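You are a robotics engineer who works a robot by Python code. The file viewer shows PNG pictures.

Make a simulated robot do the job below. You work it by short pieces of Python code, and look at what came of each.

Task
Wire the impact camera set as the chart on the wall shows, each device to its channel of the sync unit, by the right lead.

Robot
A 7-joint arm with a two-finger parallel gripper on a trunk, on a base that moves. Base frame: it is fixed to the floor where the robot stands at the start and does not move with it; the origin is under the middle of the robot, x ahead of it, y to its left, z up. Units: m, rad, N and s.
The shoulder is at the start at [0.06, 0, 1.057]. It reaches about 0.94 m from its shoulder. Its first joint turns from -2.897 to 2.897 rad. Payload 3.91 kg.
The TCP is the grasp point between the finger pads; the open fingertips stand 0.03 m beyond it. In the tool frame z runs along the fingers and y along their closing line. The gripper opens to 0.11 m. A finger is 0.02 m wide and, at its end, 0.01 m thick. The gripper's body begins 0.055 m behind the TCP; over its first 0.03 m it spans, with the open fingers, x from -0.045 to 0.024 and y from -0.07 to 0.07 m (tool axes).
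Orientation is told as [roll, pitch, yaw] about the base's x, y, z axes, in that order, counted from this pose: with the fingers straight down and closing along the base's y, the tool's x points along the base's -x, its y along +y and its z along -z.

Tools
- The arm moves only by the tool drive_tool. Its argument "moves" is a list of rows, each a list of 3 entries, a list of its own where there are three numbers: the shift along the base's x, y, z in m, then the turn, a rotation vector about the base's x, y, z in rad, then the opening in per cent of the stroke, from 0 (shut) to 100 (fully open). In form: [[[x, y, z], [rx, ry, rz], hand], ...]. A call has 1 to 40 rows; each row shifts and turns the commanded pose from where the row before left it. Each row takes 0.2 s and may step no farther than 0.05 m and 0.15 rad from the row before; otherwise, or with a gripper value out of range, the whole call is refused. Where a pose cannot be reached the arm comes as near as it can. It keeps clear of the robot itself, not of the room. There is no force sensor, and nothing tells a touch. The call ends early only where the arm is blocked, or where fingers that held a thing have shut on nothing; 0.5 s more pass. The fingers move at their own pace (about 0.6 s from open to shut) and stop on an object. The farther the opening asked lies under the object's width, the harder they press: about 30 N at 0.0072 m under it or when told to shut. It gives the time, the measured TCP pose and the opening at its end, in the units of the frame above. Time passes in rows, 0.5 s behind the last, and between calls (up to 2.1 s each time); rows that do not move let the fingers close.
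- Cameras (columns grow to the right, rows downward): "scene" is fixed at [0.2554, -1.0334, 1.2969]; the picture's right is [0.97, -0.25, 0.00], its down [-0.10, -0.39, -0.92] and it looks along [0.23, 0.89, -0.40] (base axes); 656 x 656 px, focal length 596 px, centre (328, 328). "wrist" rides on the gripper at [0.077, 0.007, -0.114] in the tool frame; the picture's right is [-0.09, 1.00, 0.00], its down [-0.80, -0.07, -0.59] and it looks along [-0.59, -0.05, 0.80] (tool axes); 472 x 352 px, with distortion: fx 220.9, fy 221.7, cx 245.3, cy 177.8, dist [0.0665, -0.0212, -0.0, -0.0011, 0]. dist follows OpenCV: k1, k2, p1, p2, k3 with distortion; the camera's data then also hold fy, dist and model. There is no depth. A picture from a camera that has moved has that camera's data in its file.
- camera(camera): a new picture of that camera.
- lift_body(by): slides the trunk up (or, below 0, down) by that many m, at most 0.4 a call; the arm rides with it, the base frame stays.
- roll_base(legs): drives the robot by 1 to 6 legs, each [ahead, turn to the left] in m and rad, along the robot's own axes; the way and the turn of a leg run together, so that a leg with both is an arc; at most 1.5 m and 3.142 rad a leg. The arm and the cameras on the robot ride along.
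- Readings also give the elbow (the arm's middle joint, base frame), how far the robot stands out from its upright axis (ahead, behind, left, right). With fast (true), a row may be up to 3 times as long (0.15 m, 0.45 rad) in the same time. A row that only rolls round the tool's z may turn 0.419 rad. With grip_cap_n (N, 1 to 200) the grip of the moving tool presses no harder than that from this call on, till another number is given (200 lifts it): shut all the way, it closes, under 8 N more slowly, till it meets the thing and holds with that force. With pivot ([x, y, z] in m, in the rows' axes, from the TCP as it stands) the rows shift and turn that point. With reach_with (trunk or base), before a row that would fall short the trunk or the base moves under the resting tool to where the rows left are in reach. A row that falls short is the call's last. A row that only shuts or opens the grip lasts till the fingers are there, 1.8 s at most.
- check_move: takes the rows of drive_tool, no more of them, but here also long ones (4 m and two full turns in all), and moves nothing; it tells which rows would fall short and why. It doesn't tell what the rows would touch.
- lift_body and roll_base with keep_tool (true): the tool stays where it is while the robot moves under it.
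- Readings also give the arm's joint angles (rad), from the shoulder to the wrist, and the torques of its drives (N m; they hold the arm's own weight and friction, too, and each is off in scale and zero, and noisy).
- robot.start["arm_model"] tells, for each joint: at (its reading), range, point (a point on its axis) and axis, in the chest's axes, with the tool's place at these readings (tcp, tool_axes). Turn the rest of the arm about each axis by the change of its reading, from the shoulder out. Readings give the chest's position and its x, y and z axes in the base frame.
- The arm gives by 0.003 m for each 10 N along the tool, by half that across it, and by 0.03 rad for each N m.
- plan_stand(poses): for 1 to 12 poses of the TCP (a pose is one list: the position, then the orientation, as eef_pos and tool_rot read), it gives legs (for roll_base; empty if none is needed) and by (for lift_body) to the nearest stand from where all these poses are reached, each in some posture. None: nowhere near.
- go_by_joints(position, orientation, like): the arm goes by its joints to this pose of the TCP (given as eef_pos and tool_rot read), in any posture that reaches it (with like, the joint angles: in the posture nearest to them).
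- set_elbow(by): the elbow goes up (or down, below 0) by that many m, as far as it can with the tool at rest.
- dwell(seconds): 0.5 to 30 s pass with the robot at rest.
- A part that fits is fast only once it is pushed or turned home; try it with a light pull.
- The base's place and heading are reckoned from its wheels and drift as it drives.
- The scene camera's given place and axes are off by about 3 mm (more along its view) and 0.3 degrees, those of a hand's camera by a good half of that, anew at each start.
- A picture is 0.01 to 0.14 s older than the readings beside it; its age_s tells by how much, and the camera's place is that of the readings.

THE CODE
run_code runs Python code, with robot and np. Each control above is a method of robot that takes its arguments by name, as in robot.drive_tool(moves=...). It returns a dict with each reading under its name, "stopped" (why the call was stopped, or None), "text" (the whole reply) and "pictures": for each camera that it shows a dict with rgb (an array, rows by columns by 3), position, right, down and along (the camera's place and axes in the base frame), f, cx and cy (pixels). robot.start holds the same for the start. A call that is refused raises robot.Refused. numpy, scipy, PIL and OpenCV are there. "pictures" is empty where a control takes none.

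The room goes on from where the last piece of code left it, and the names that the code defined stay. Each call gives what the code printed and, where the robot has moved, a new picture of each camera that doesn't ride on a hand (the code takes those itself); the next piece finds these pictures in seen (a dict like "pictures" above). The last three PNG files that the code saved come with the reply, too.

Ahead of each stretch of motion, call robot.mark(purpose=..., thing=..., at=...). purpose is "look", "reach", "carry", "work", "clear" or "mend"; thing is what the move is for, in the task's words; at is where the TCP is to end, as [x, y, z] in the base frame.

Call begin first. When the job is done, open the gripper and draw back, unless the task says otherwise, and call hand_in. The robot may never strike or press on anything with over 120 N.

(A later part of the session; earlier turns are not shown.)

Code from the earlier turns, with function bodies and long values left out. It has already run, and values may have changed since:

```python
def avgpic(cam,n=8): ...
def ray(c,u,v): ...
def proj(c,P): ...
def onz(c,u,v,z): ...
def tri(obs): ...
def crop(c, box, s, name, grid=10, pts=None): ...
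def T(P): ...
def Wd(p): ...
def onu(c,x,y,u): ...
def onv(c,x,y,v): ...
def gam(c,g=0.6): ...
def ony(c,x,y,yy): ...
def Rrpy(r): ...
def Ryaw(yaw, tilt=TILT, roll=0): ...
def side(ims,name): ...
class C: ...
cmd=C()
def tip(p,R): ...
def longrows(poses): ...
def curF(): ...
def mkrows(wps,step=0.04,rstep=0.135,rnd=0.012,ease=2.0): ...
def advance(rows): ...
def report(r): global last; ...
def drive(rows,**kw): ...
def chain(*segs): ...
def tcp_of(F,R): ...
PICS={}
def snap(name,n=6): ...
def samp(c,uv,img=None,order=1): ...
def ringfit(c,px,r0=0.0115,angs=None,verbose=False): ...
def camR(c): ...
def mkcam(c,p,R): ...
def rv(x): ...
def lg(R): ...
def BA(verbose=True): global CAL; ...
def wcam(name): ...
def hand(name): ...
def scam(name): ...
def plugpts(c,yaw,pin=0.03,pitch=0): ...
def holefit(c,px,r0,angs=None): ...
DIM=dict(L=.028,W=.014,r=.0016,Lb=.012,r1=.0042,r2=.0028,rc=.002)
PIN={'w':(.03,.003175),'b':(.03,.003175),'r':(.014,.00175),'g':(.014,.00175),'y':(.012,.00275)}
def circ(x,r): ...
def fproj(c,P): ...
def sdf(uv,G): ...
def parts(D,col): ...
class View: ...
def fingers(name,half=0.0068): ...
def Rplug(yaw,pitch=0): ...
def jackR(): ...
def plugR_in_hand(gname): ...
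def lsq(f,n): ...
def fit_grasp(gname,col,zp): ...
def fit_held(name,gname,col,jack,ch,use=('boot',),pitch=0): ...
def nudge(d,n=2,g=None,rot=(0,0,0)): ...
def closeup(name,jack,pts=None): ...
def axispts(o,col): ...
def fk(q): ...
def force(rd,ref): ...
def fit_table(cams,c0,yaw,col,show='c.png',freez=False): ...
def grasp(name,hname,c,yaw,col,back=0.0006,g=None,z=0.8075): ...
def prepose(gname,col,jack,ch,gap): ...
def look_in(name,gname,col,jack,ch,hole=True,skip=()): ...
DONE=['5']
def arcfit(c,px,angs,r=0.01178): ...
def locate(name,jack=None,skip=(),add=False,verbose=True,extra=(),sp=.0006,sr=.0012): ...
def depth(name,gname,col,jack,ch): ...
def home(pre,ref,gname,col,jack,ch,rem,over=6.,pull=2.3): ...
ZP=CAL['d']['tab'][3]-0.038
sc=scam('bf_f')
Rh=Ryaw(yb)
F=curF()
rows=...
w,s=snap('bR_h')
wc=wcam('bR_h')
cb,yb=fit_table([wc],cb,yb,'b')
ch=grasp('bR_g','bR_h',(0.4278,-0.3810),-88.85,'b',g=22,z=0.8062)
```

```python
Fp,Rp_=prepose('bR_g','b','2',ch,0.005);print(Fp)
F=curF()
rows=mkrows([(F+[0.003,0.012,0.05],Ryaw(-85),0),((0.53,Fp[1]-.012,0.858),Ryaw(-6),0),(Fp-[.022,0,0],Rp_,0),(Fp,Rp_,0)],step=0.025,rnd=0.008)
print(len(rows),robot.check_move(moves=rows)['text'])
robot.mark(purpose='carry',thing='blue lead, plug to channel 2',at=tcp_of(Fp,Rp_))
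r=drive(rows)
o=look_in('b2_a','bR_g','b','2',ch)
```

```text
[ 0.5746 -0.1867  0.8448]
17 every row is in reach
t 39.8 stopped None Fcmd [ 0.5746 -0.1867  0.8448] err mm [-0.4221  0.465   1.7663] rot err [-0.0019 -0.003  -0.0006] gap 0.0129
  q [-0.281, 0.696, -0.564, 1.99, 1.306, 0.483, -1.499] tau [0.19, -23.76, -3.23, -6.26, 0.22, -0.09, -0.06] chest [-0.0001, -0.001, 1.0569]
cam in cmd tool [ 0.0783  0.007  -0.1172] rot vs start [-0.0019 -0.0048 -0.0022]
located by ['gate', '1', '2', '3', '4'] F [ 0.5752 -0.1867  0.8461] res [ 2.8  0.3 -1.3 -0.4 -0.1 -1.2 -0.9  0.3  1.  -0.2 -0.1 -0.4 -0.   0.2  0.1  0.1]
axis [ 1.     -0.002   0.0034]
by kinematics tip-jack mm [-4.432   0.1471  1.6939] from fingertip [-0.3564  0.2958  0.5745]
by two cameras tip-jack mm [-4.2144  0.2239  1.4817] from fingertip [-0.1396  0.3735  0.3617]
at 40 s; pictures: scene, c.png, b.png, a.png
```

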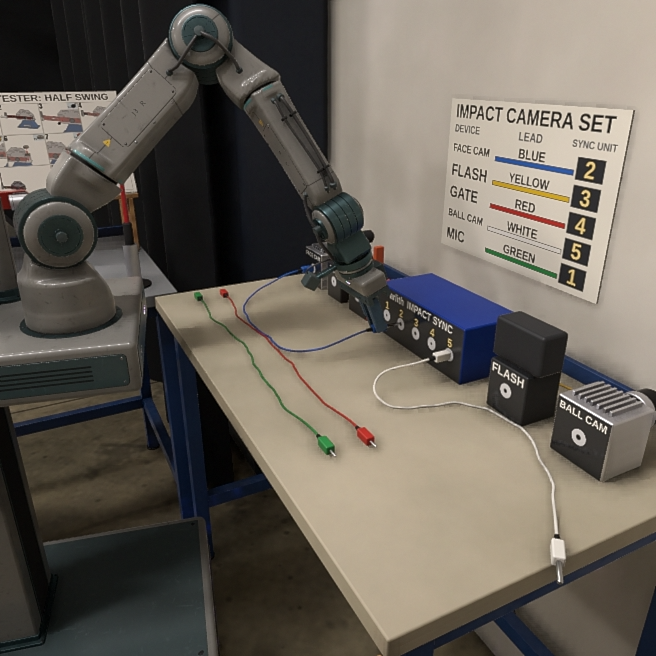

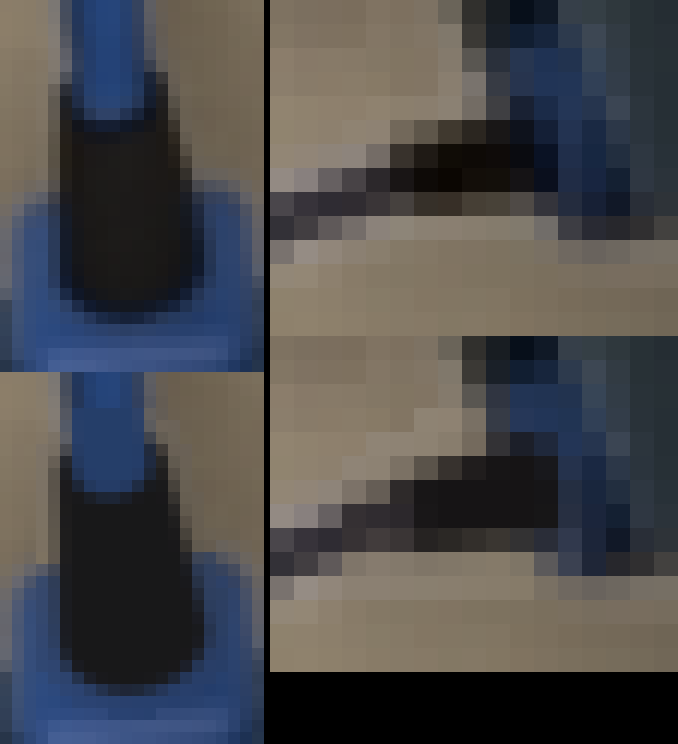

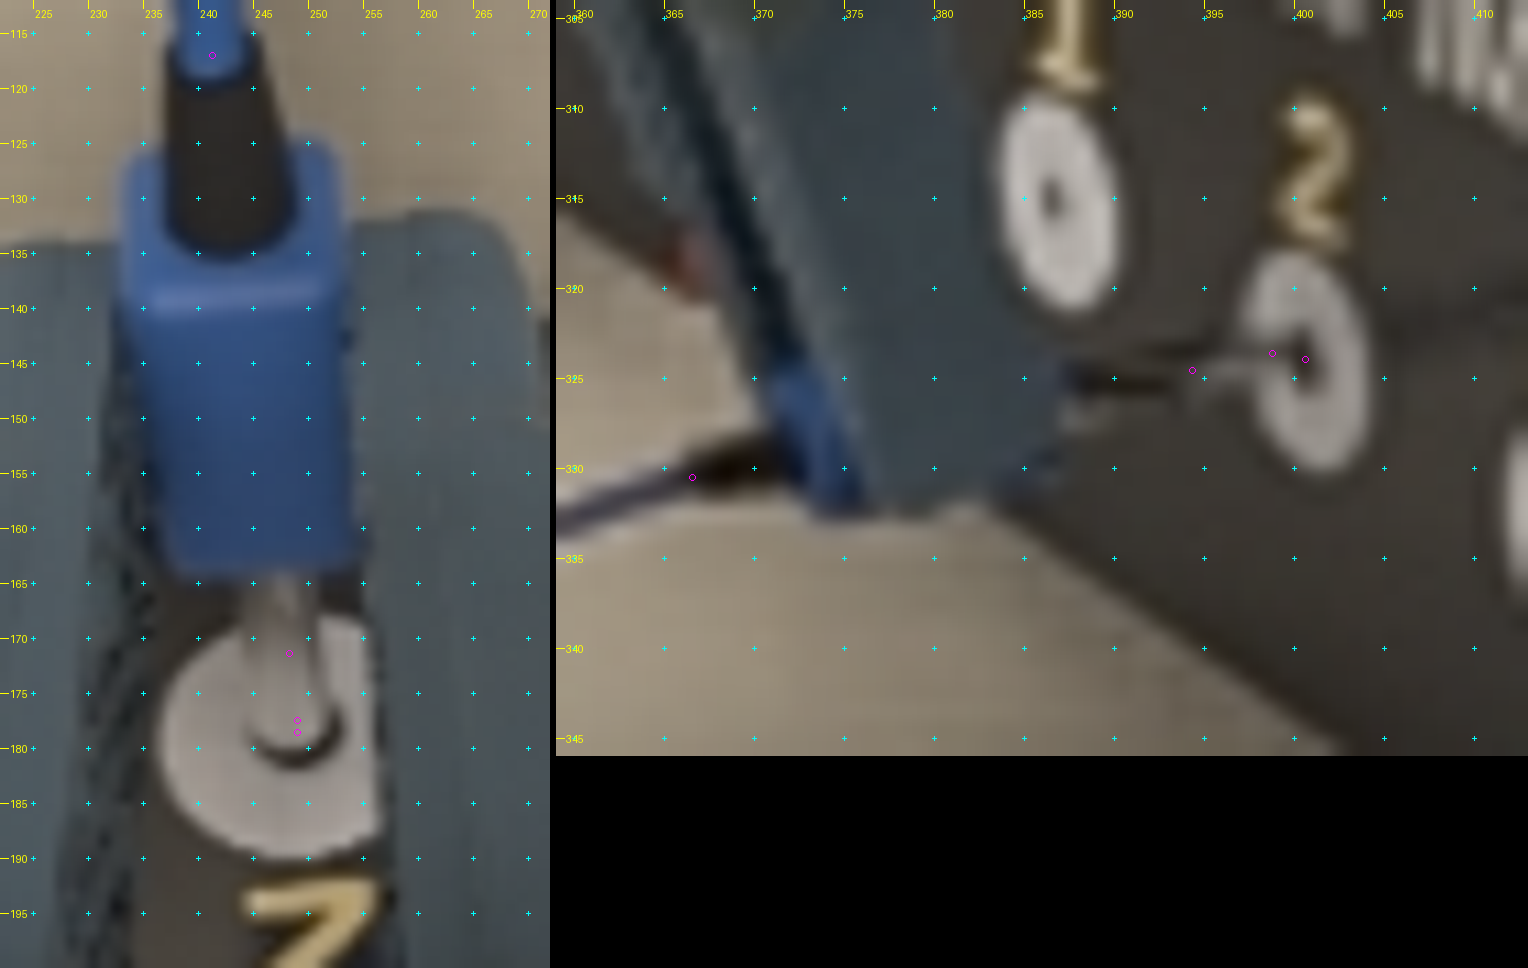

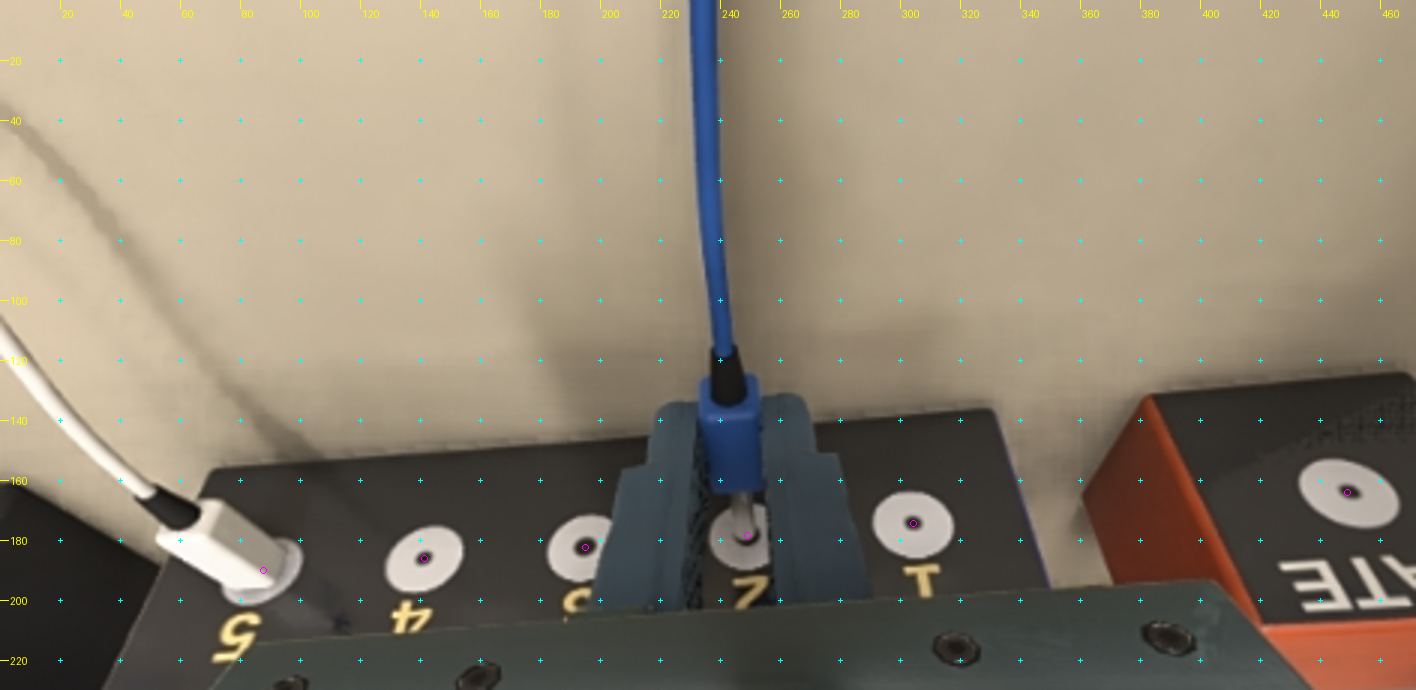

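```python
locate('b2_a','2',skip=DONE,add=True,verbose=False)
robot.mark(purpose='work',thing='blue lead, push plug into channel 2',at=tcp_of(curF()+[.033,0,-.001],cmd.R))
r=drive(nudge((2,0.3,-1.2),2)+nudge((7,0,0),3))
o=look_in('b2_b','bR_g','b','2',ch);print('force',force(r,PICS['b2_a']['read']))
```

```text
t 41.1 stopped None Fcmd [ 0.5836 -0.1865  0.8436] err mm [ 0.512  -0.2642  1.6663] rot err [-0.0019 -0.003   0.0014] gap 0.0129
  q [-0.284, 0.714, -0.564, 1.96, 1.29, 0.49, -1.47] tau [0.78, -23.04, -3.8, -7.07, 0.17, -0.17, -0.05] chest [-0.0, -0.001, 1.0569]
cam in cmd tool [ 0.0766  0.0069 -0.1166] rot vs start [-0.0022 -0.004  -0.0009]
located by ['gate', '1', '2', '3', '4'] F [ 0.5842 -0.1867  0.8443] res [ 0.6 -0.1 -2.1 -0.2  0.2 -1.2 -1.2  0.5  1.4 -0.2 -0.8 -0.4  0.2 -0.  -0.1 -0.1]
axis [ 1.     -0.0004  0.0027]
by kinematics tip-jack mm [ 4.5697  0.2541 -0.1103] from fingertip [-0.3564  0.2958  0.5745]
by two cameras tip-jack mm [ 4.7188  0.3185 -0.2618] from fingertip [-0.2077  0.3605  0.4227]
force [ 1.0921 -1.0254 -1.2624]
at 41 s; pictures: scene, c.png, b.png, a.png
```

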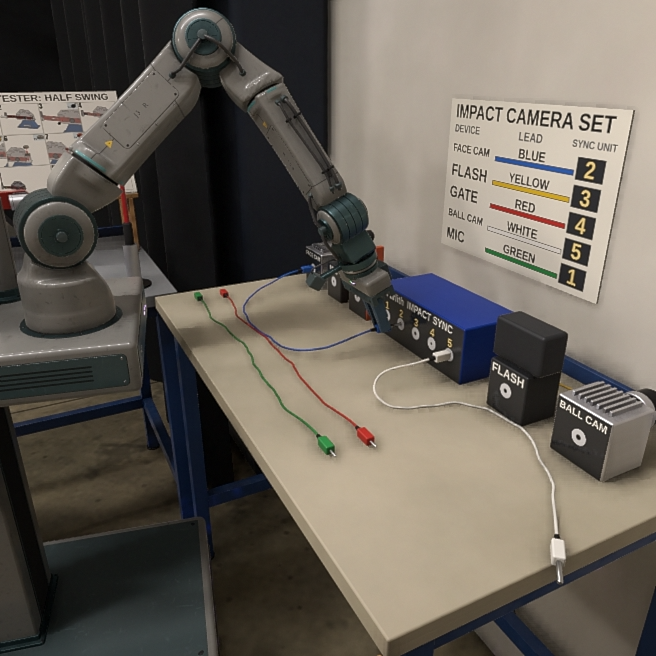

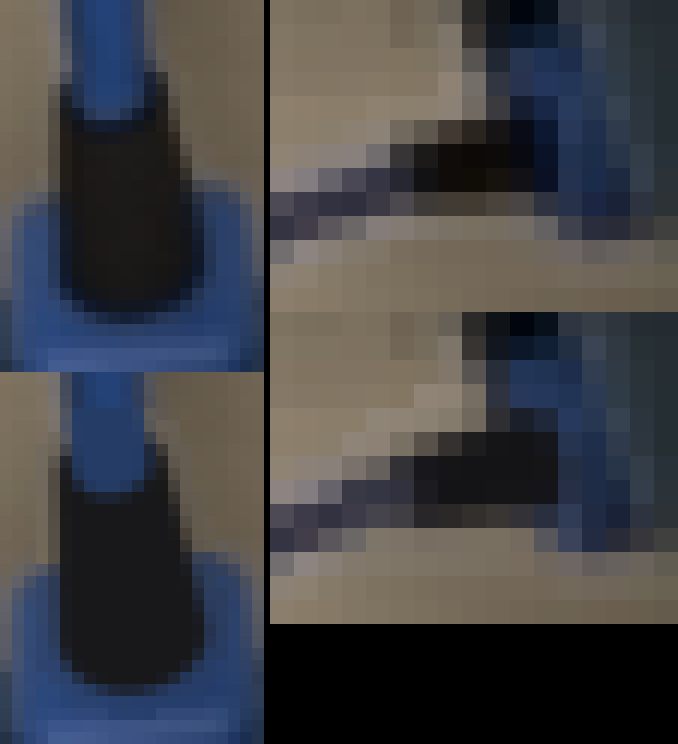

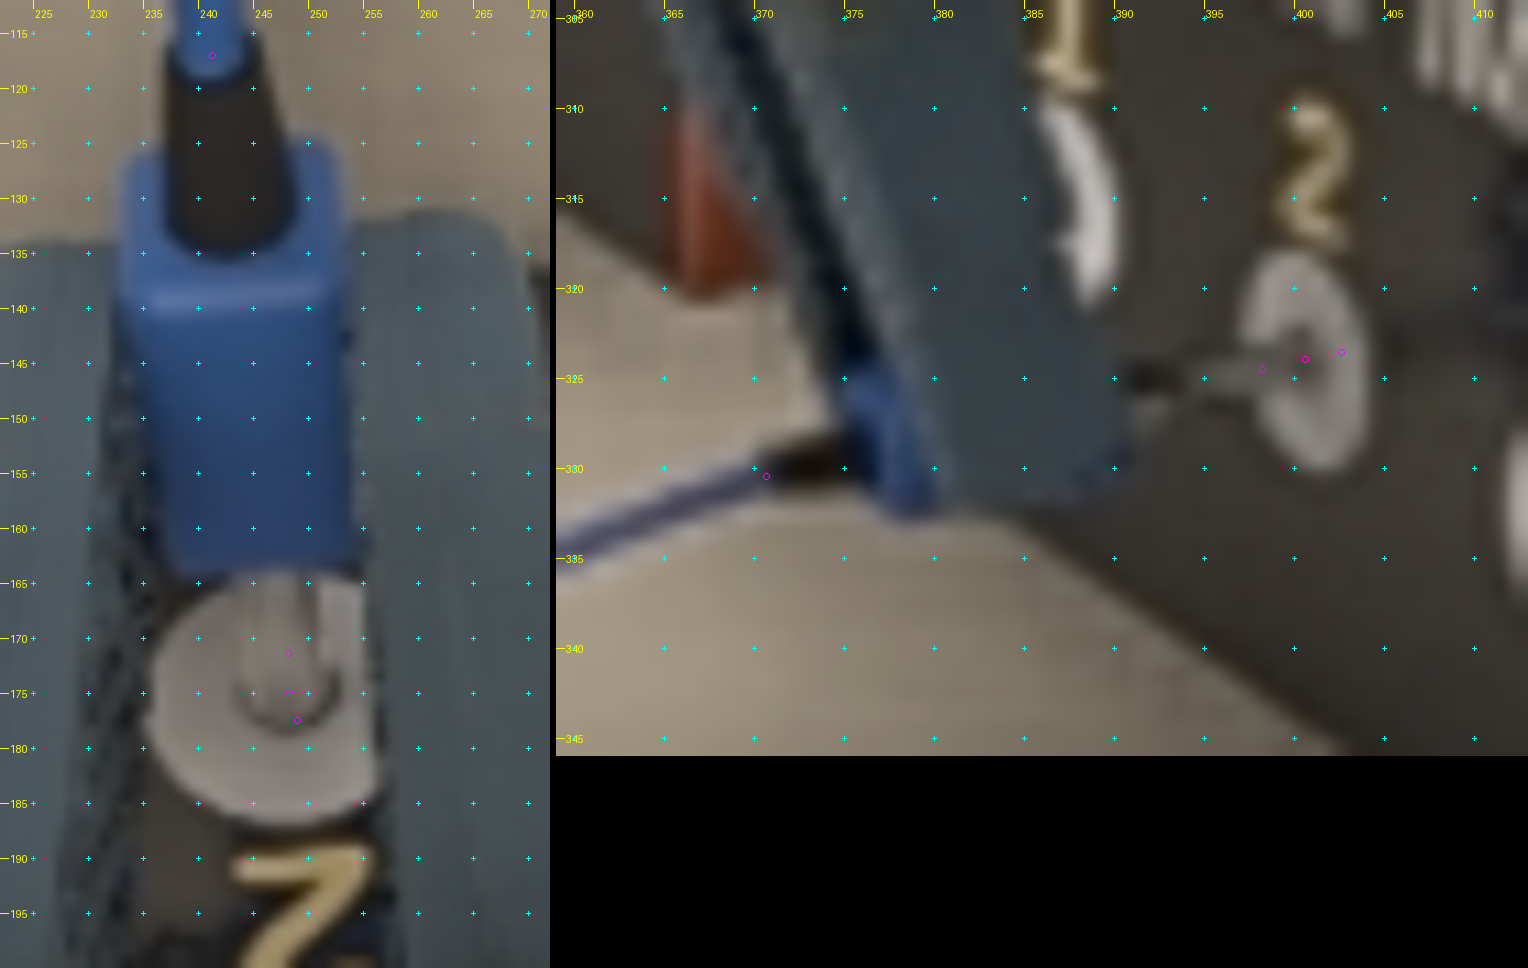

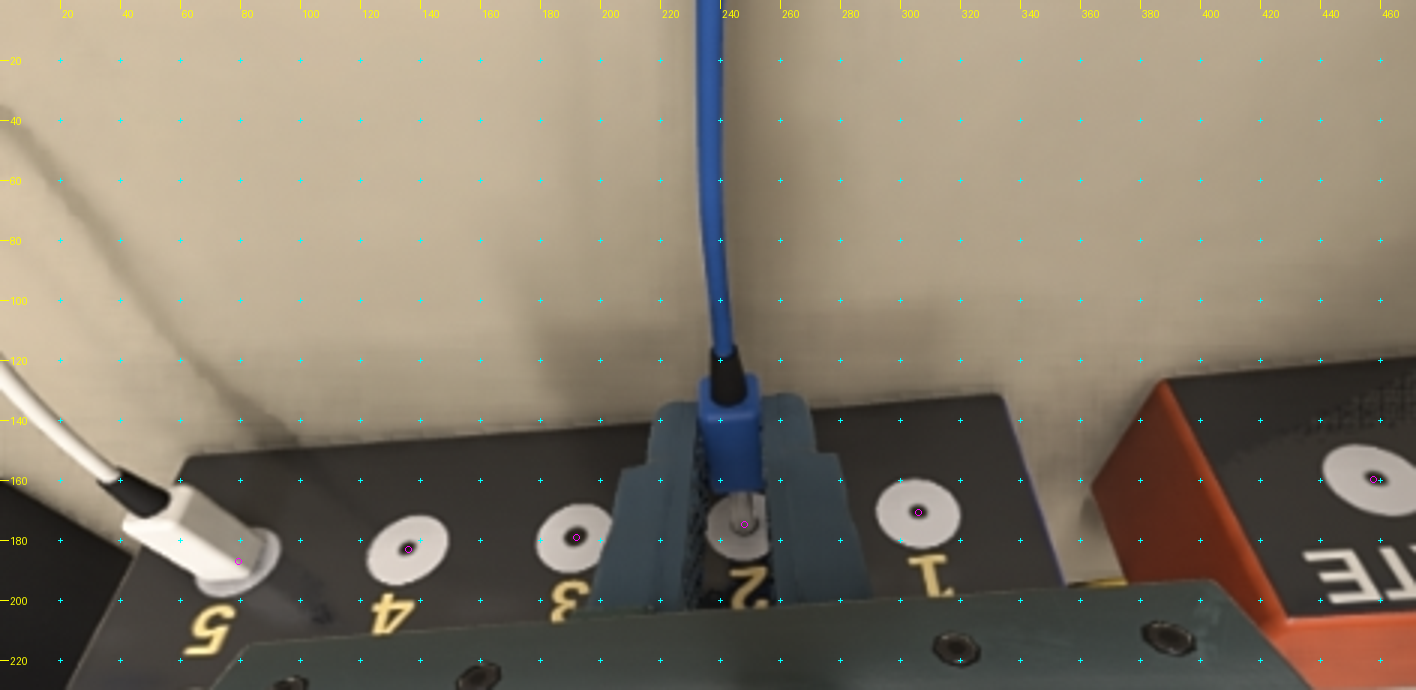

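```python
home('b2','b2_b','bR_g','b','2',ch,24.3,pull=2.0)
```

```text
t 42.8 stopped None Fcmd [ 0.6139 -0.1866  0.8436] err mm [-5.6487  0.6978  1.8009] rot err [0.0019 0.012  0.0018] gap 0.0129
  q [-0.307, 0.768, -0.593, 1.861, 1.208, 0.543, -1.34] tau [-0.5, -26.58, -4.2, -14.7, 0.91, -1.1, 0.07] chest [-0.0008, 0.0011, 1.0571]
cam in cmd tool [ 0.0796  0.007  -0.1195] rot vs start [ 0.0027  0.0106 -0.0005]
located by ['1', '3', '4'] F [ 0.6087 -0.1866  0.8449] res [ 0.9 -1.1 -1.   0.1  0.  -0.2 -0.5  0.2  0.2 -0.2  0.  -0.1]
  force [11.2382 -1.7841  2.9514]
  body front - jack mm [-0.9186  0.4427  0.2259]
  lag 5.794813424388812
t 43.6 stopped None Fcmd [ 0.6061 -0.1865  0.8436] err mm [2.1679 0.7385 1.4551] rot err [-0.0019 -0.002   0.0004] gap 0.0129
  q [-0.298, 0.757, -0.578, 1.878, 1.234, 0.52, -1.374] tau [1.49, -24.16, -4.08, -4.46, -0.11, 0.11, 0.01] chest [0.001, 0.0004, 1.0578]
cam in cmd tool [ 0.0747  0.0068 -0.1153] rot vs start [-0.0016 -0.003  -0.0007]
located by ['1', '3', '4'] F [ 0.6087 -0.1866  0.8445] res [ 0.9 -0.6 -1.1  0.3  0.1 -0.3 -0.4  0.3  0.2 -0.3  0.1 -0.2]
  force [-6.2479  0.9588  3.8953]
  body front - jack mm [-0.9169  0.4583  0.0218]
at 44 s; pictures: scene, a.png
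```

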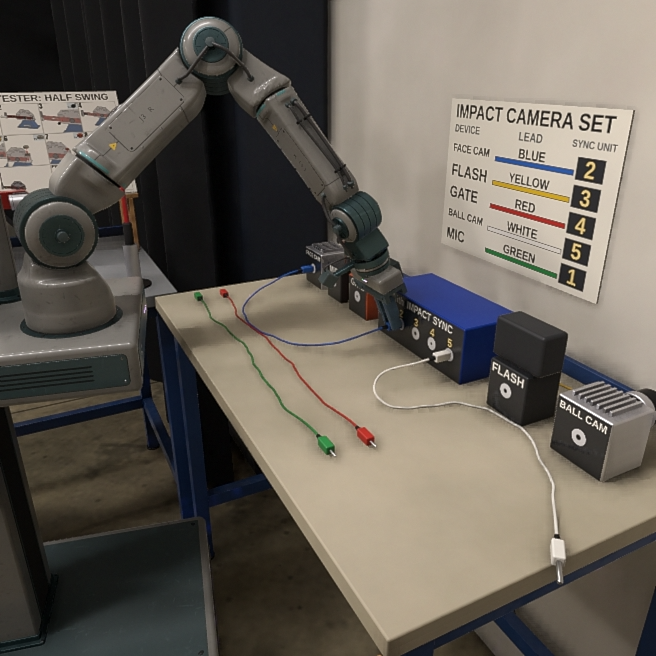

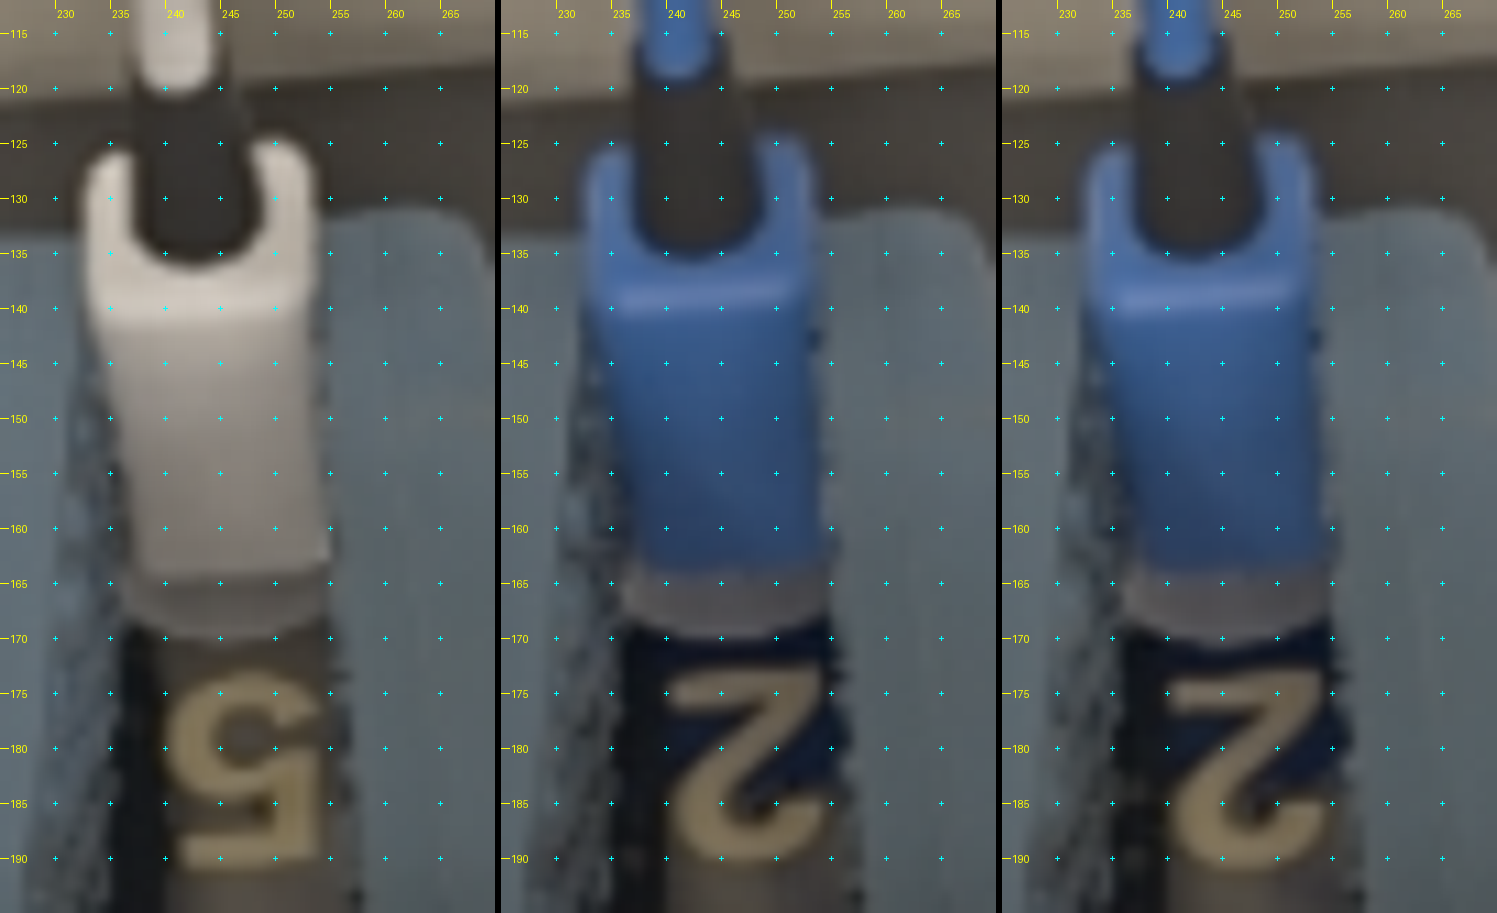

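```python
DONE.append('2');BA(False);UF=CAL['d']['tab'][1];ZP=CAL['d']['tab'][3]-0.038;print(CAL['d']['tab'],CAL['d']['jv'])
def go_next(prev,done_thing,thing,name,col,px,yaw0,g=26,zt=0.915,via=None,c=None):
    sc=scam(prev)
    cb,yb=fit_table([sc],T(onz(sc,*px,ZP)),yaw0,col,None) if c is None else (np.array(c),yaw0)
    Rh=Ryaw(yb);F=curF()
    robot.mark(purpose='clear',thing=done_thing,at=tcp_of(F+[-0.02,0,0.045],cmd.R))
    drive([[[0,0,0],[0,0,0],g]])
    a=F+[-0.02,0,0.045];d=np.array([np.cos(np.radians(yb)),np.sin(np.radians(yb)),0]);b=np.r_[cb[:2],0.895]-0.015*d
    m=a+0.15*(b-a)+[-0.015,0,0];m[2]=zt
    rows=mkrows([(a,cmd.R,g),(m,Ryaw(yb*.13),g)]+(via or [])+[(b,Rh,g),((cb[0],cb[1],0.85),Rh,g)],rnd=0.015)
    t=robot.check_move(moves=rows)['text'];print(len(rows),t)
    assert 'every row' in t
    robot.mark(purpose='reach',thing=thing,at=tcp_of(cb,Rh))
    r=drive(rows)
    w,s=snap(name);locate(name,skip=DONE);wc=wcam(name)
    cb,yb=fit_table([wc],cb,yb,col);fit_table([wc,sc],cb,yb,col,None,True)
    crop(w,(0,0,472,230),3,'a.png',grid=20,pts=proj(wc,plugpts(cb,yb,PIN[col][0])))
    return cb,yb
cb,yb=go_next('b2_f','blue lead in channel 2','red lead, left plug','rL_h','r',(224,293),90)
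```

```text
[-0.002   0.6237  0.8014  0.8448] [ 0.2035  0.0931 -0.0169 -0.1368 -0.1868 -0.2368 -0.2868 -0.3368 -0.4767 -0.6165]
plug r [0.4047 0.233  0.8068] 89.11
t 44.3 stopped None Fcmd [ 0.6061 -0.1865  0.8436] err mm [-1.0227 -0.6814  1.1551] rot err [-0.0009 -0.002  -0.0003] gap 0.0288
  q [-0.295, 0.754, -0.572, 1.885, 1.241, 0.515, -1.384] tau [0.47, -24.11, -4.06, -7.51, 0.11, -0.04, -0.06] chest [0.0001, 0.0001, 1.0579]
17 every row is in reach
t 48.2 stopped None Fcmd [0.4047 0.233  0.85  ] err mm [-0.6984 -0.2659  2.3738] rot err [-0.0009  0.0037  0.0013] gap 0.0288
  q [-0.766, 0.482, -0.134, 2.264, 1.086, 0.464, -2.124] tau [0.7, -19.91, 0.13, -5.4, 0.16, 0.12, -0.07] chest [0.0001, 0.0003, 1.0577]
cam in cmd tool [ 0.0757  0.007  -0.1162] rot vs start [0.0008 0.0046 0.0009]
located by [] F [0.4038 0.2332 0.852 ] res [0. 0. 0. 0. 0. 0.]
plug r [0.4027 0.2316 0.8068] 90.63
plug r [0.4028 0.2312 0.8073] 90.62
at 48 s; pictures: scene, c.png, a.png
```

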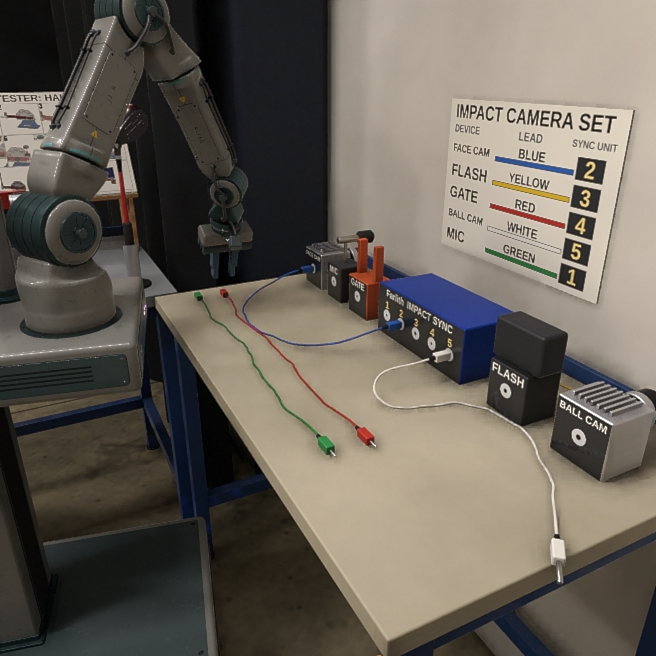

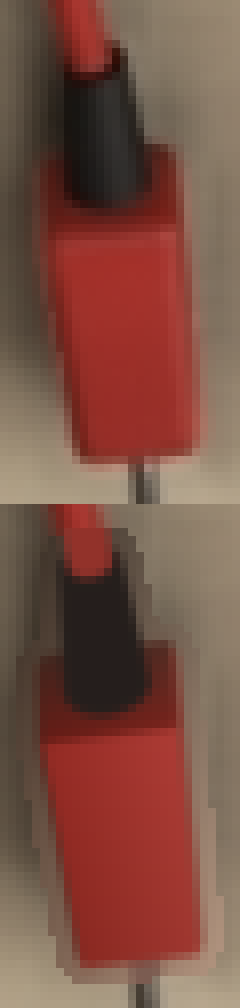

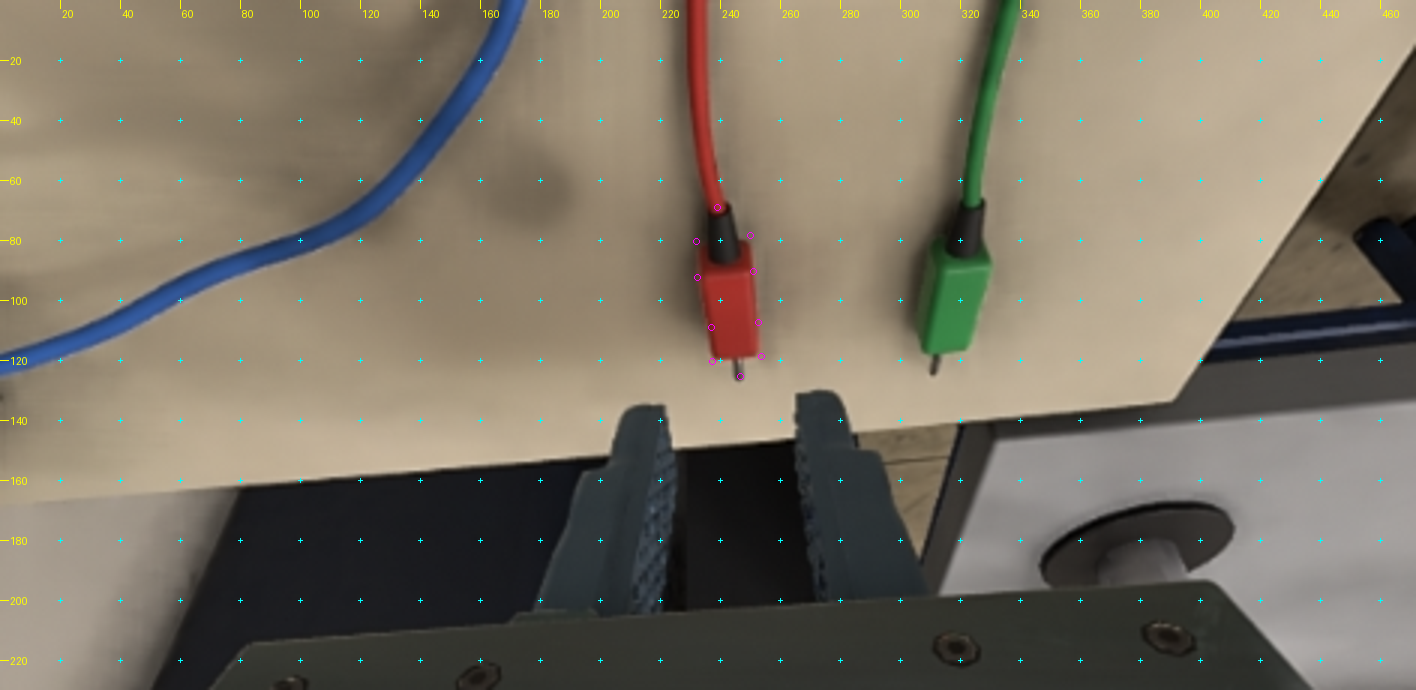

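```python
ch=grasp('rL_g','rL_h',(0.4027,0.2314),90.5,'r',z=0.8055)
```

```text
t 50.1 stopped None Fcmd [0.4033 0.2307 0.8055] err mm [ 0.1945 -1.0922  0.7193] rot err [ 0.0031 -0.0065 -0.0011] gap 0.0129
  q [-0.648, 0.597, -0.007, 2.267, 1.278, 0.37, -2.386] tau [-0.16, -20.92, 0.63, -4.46, 0.05, 0.28, -0.02] chest [-0.0, 0.0003, 1.0577]
cam in cmd tool [ 0.0782  0.0071 -0.1167] rot vs start [ 0.002  -0.006  -0.0027]
located by [] F [0.4036 0.2293 0.8067] res [0. 0. 0. 0. 0. 0.]
on table: plug from fingertip (along,side,up) mm [ 1.6529 -0.3143  0.1299]
at 50 s; pictures: scene, a.png
```

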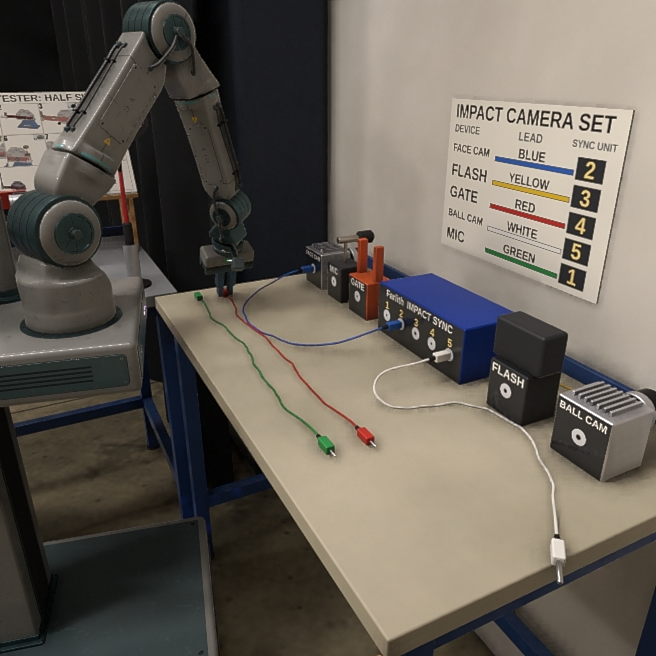

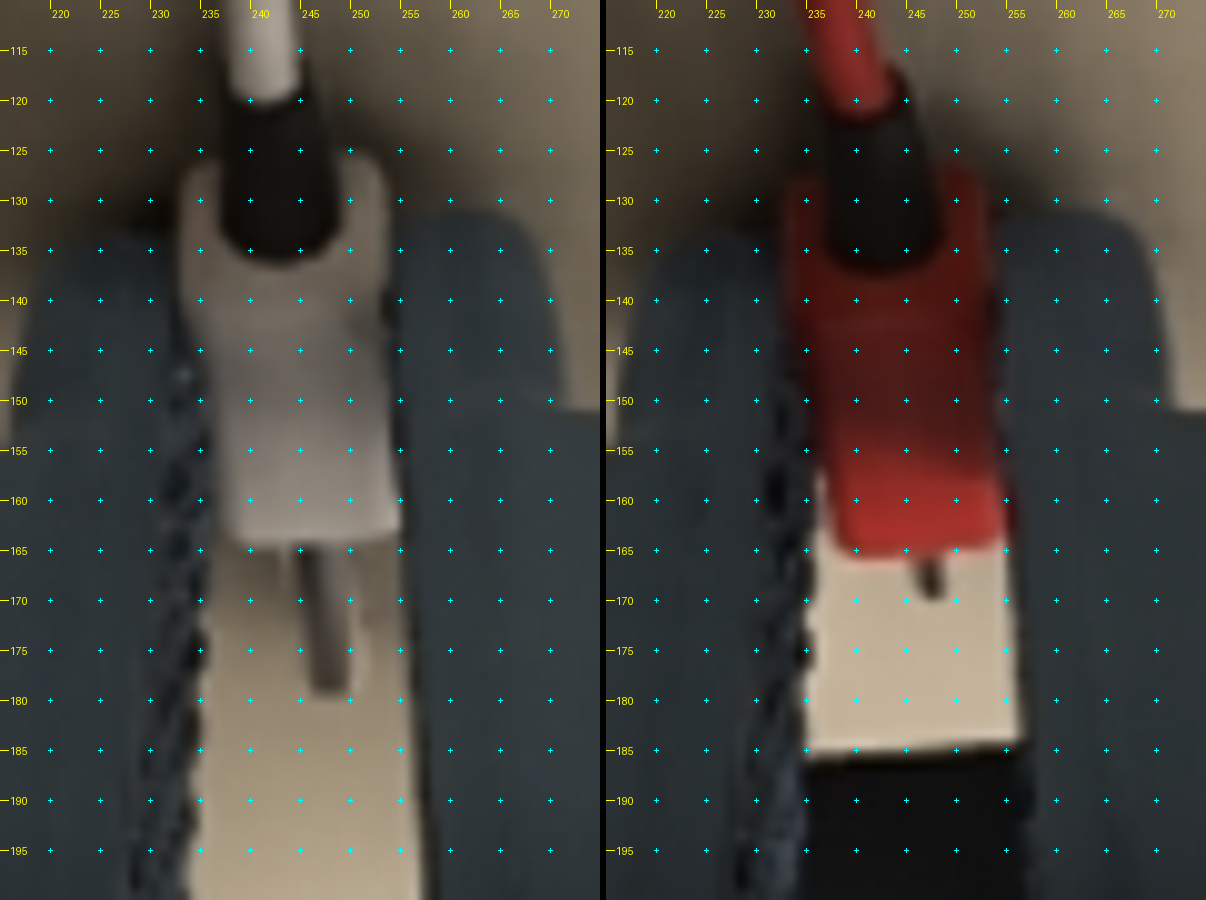

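```python
Fp,Rp_=prepose('rL_g','r','gate',ch,0.005);Fp[2]-=0.001;print(Fp)
F=curF()
rows=mkrows([(F+[0.005,-0.005,0.055],Ryaw(86),0),((0.515,0.13,0.875),Ryaw(42),0),((0.555,Fp[1]+.008,0.855),Ryaw(3),0),(Fp-[.022,0,0],Rp_,0),(Fp,Rp_,0)],step=0.027,rnd=0.01)
print(len(rows),robot.check_move(moves=rows)['text'])
robot.mark(purpose='carry',thing='red lead, plug to GATE',at=tcp_of(Fp,Rp_))
r=drive(rows)
o=look_in('rg_a','rL_g','r','gate',ch)
```

```text
[ 0.589  -0.0163  0.844 ]
17 every row is in reach
t 53.9 stopped None Fcmd [ 0.589  -0.0163  0.844 ] err mm [ 0.6195 -0.4293  2.0642] rot err [-0.0028 -0.0011  0.0029] gap 0.0128
  q [-0.646, 0.658, -0.538, 2.059, 1.285, 0.312, -1.161] tau [0.96, -23.2, -2.91, -6.51, 0.11, -0.24, -0.08] chest [0.0001, 0.0003, 1.0577]
cam in cmd tool [ 0.0763  0.0047 -0.1174] rot vs start [-0.0026 -0.0021  0.0028]
located by ['mic', 'gate', '1'] F [ 0.5889 -0.0176  0.8455] res [-0.4 -0.5 -1.6  0.9  0.4  0.2  0.5  0.2 -1.6 -0.1  0.6 -0.5]
axis [1.     0.0039 0.0008]
by kinematics tip-jack mm [-5.0603 -1.0031  0.8345] from fingertip [ 1.6529 -0.3143  0.1299]
by two cameras tip-jack mm [-5.3735 -0.6949  1.3665] from fingertip [ 1.3414 -0.0056  0.6626]
at 54 s; pictures: scene, c.png, b.png, a.png
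```

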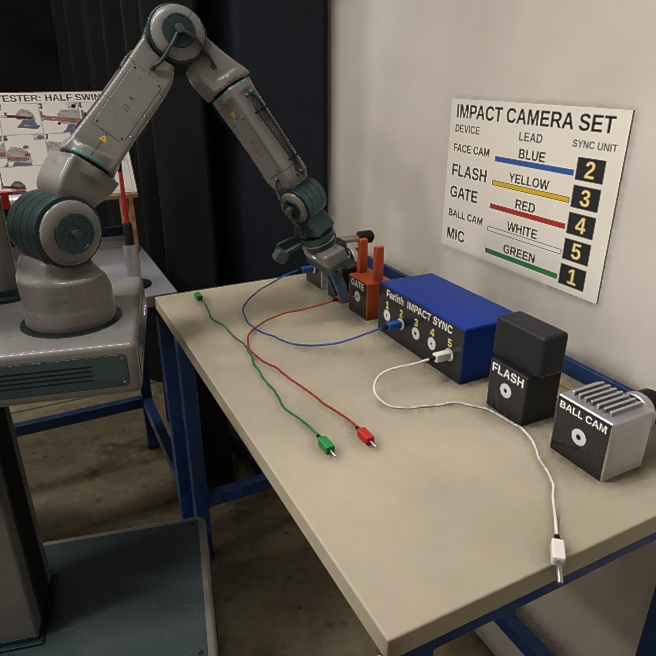

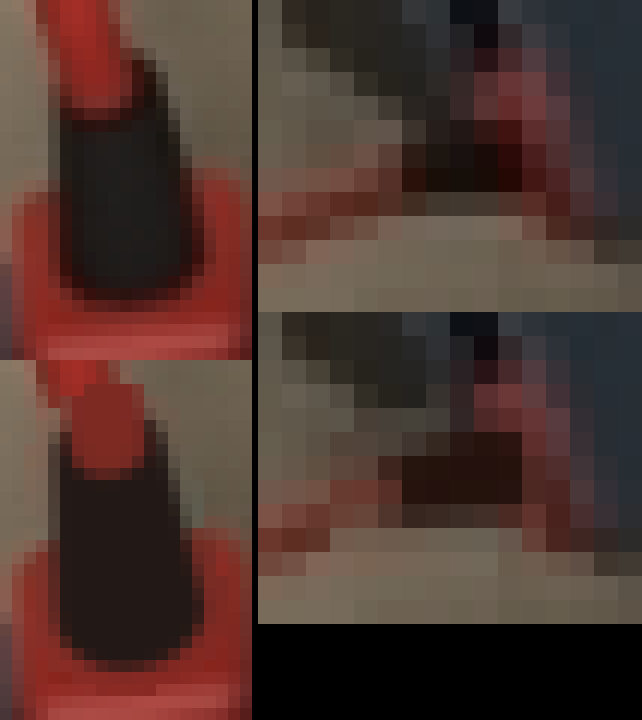

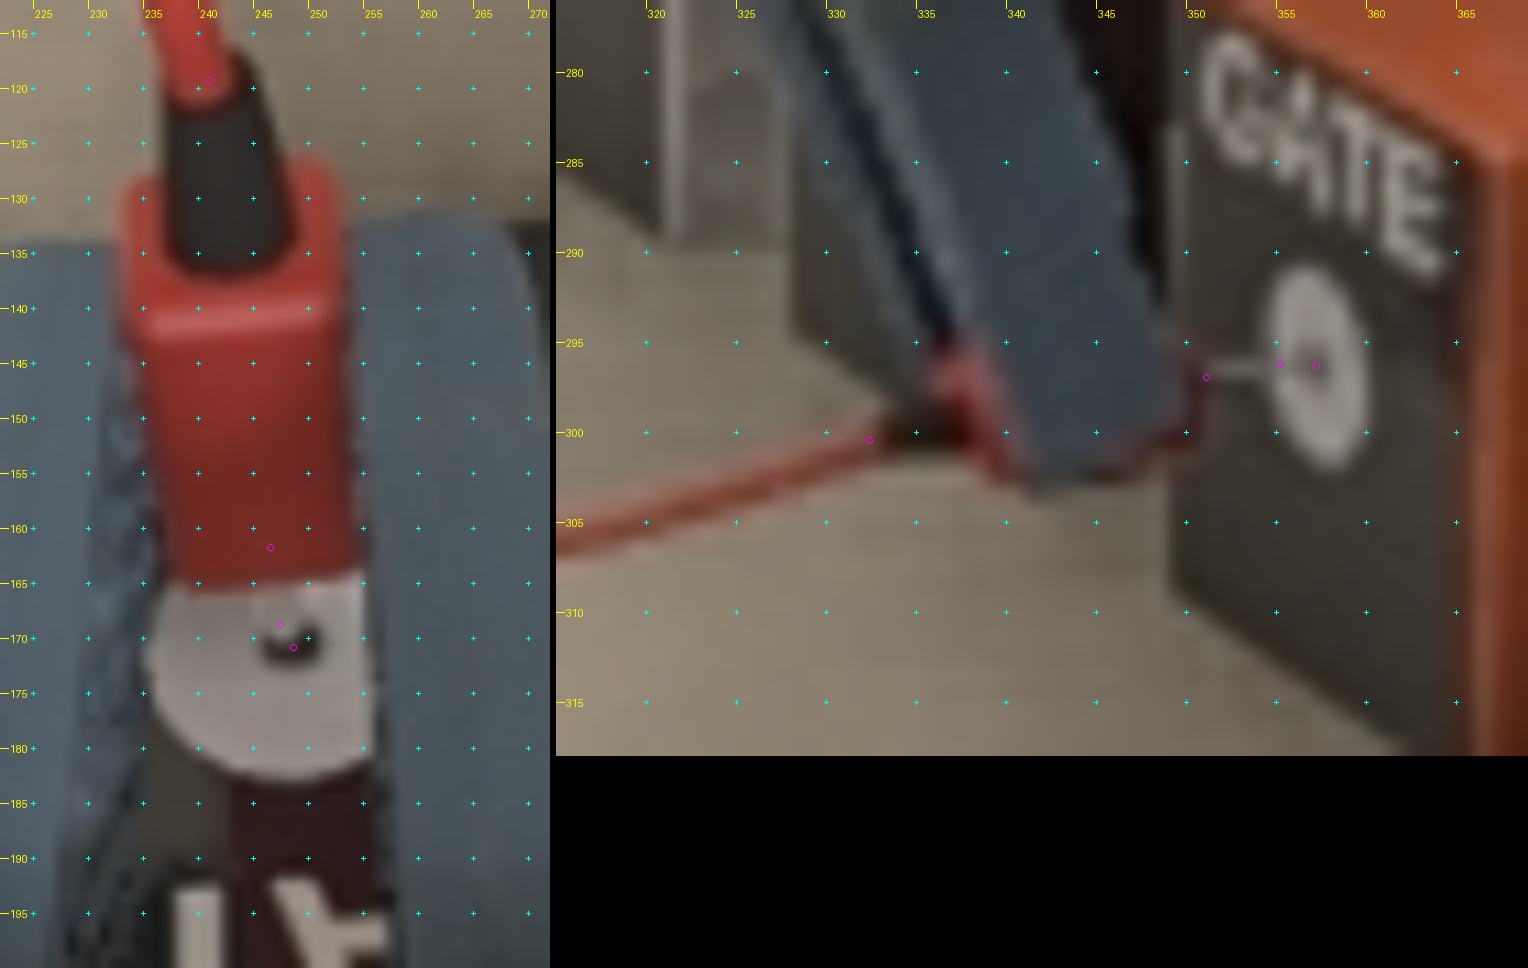

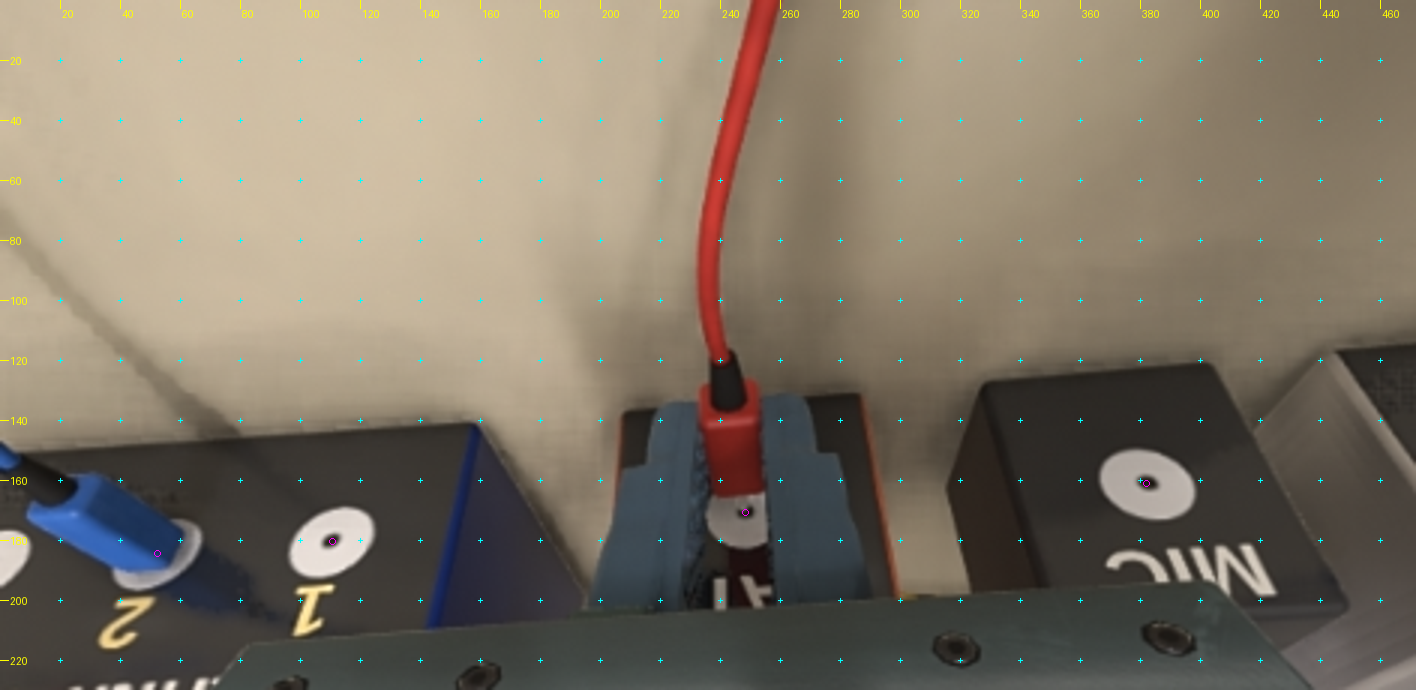

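```python
locate('rg_a','gate',skip=DONE,add=True,verbose=False)
robot.mark(purpose='work',thing='red lead, push plug into GATE',at=tcp_of(curF()+[.018,0,-.001],cmd.R))
r=drive(nudge((3,0.6,-0.75),2)+nudge((6,0,0),3))
o=look_in('rg_b','rL_g','r','gate',ch);print('force',force(r,PICS['rg_a']['read']))
```

```text
t 55.2 stopped None Fcmd [ 0.598  -0.0157  0.8432] err mm [-0.4878 -1.684   1.0916] rot err [-0.0028  0.0009  0.0009] gap 0.0128
  q [-0.656, 0.679, -0.552, 2.03, 1.258, 0.328, -1.122] tau [-1.25, -23.17, -2.72, -8.34, 0.19, -0.17, -0.1] chest [-0.0002, -0.0, 1.0577]
cam in cmd tool [ 0.0775  0.0058 -0.1156] rot vs start [-0.0021 -0.0013  0.    ]
located by ['mic', '1'] F [ 0.597  -0.0169  0.8443] res [-0.7  0.1  0.4  0.2  0.1 -0.1  0.2  0.1 -0.1 -0.1]
axis [ 1.      0.0012 -0.0004]
by kinematics tip-jack mm [ 2.968  -0.3484 -0.3842] from fingertip [ 1.6529 -0.3143  0.1299]
by two cameras tip-jack mm [ 2.5836 -0.0286  0.1295] from fingertip [1.2688 0.0049 0.6442]
force [ 3.7747  1.9635 -1.3389]
at 55 s; pictures: scene, c.png, b.png, a.png
```

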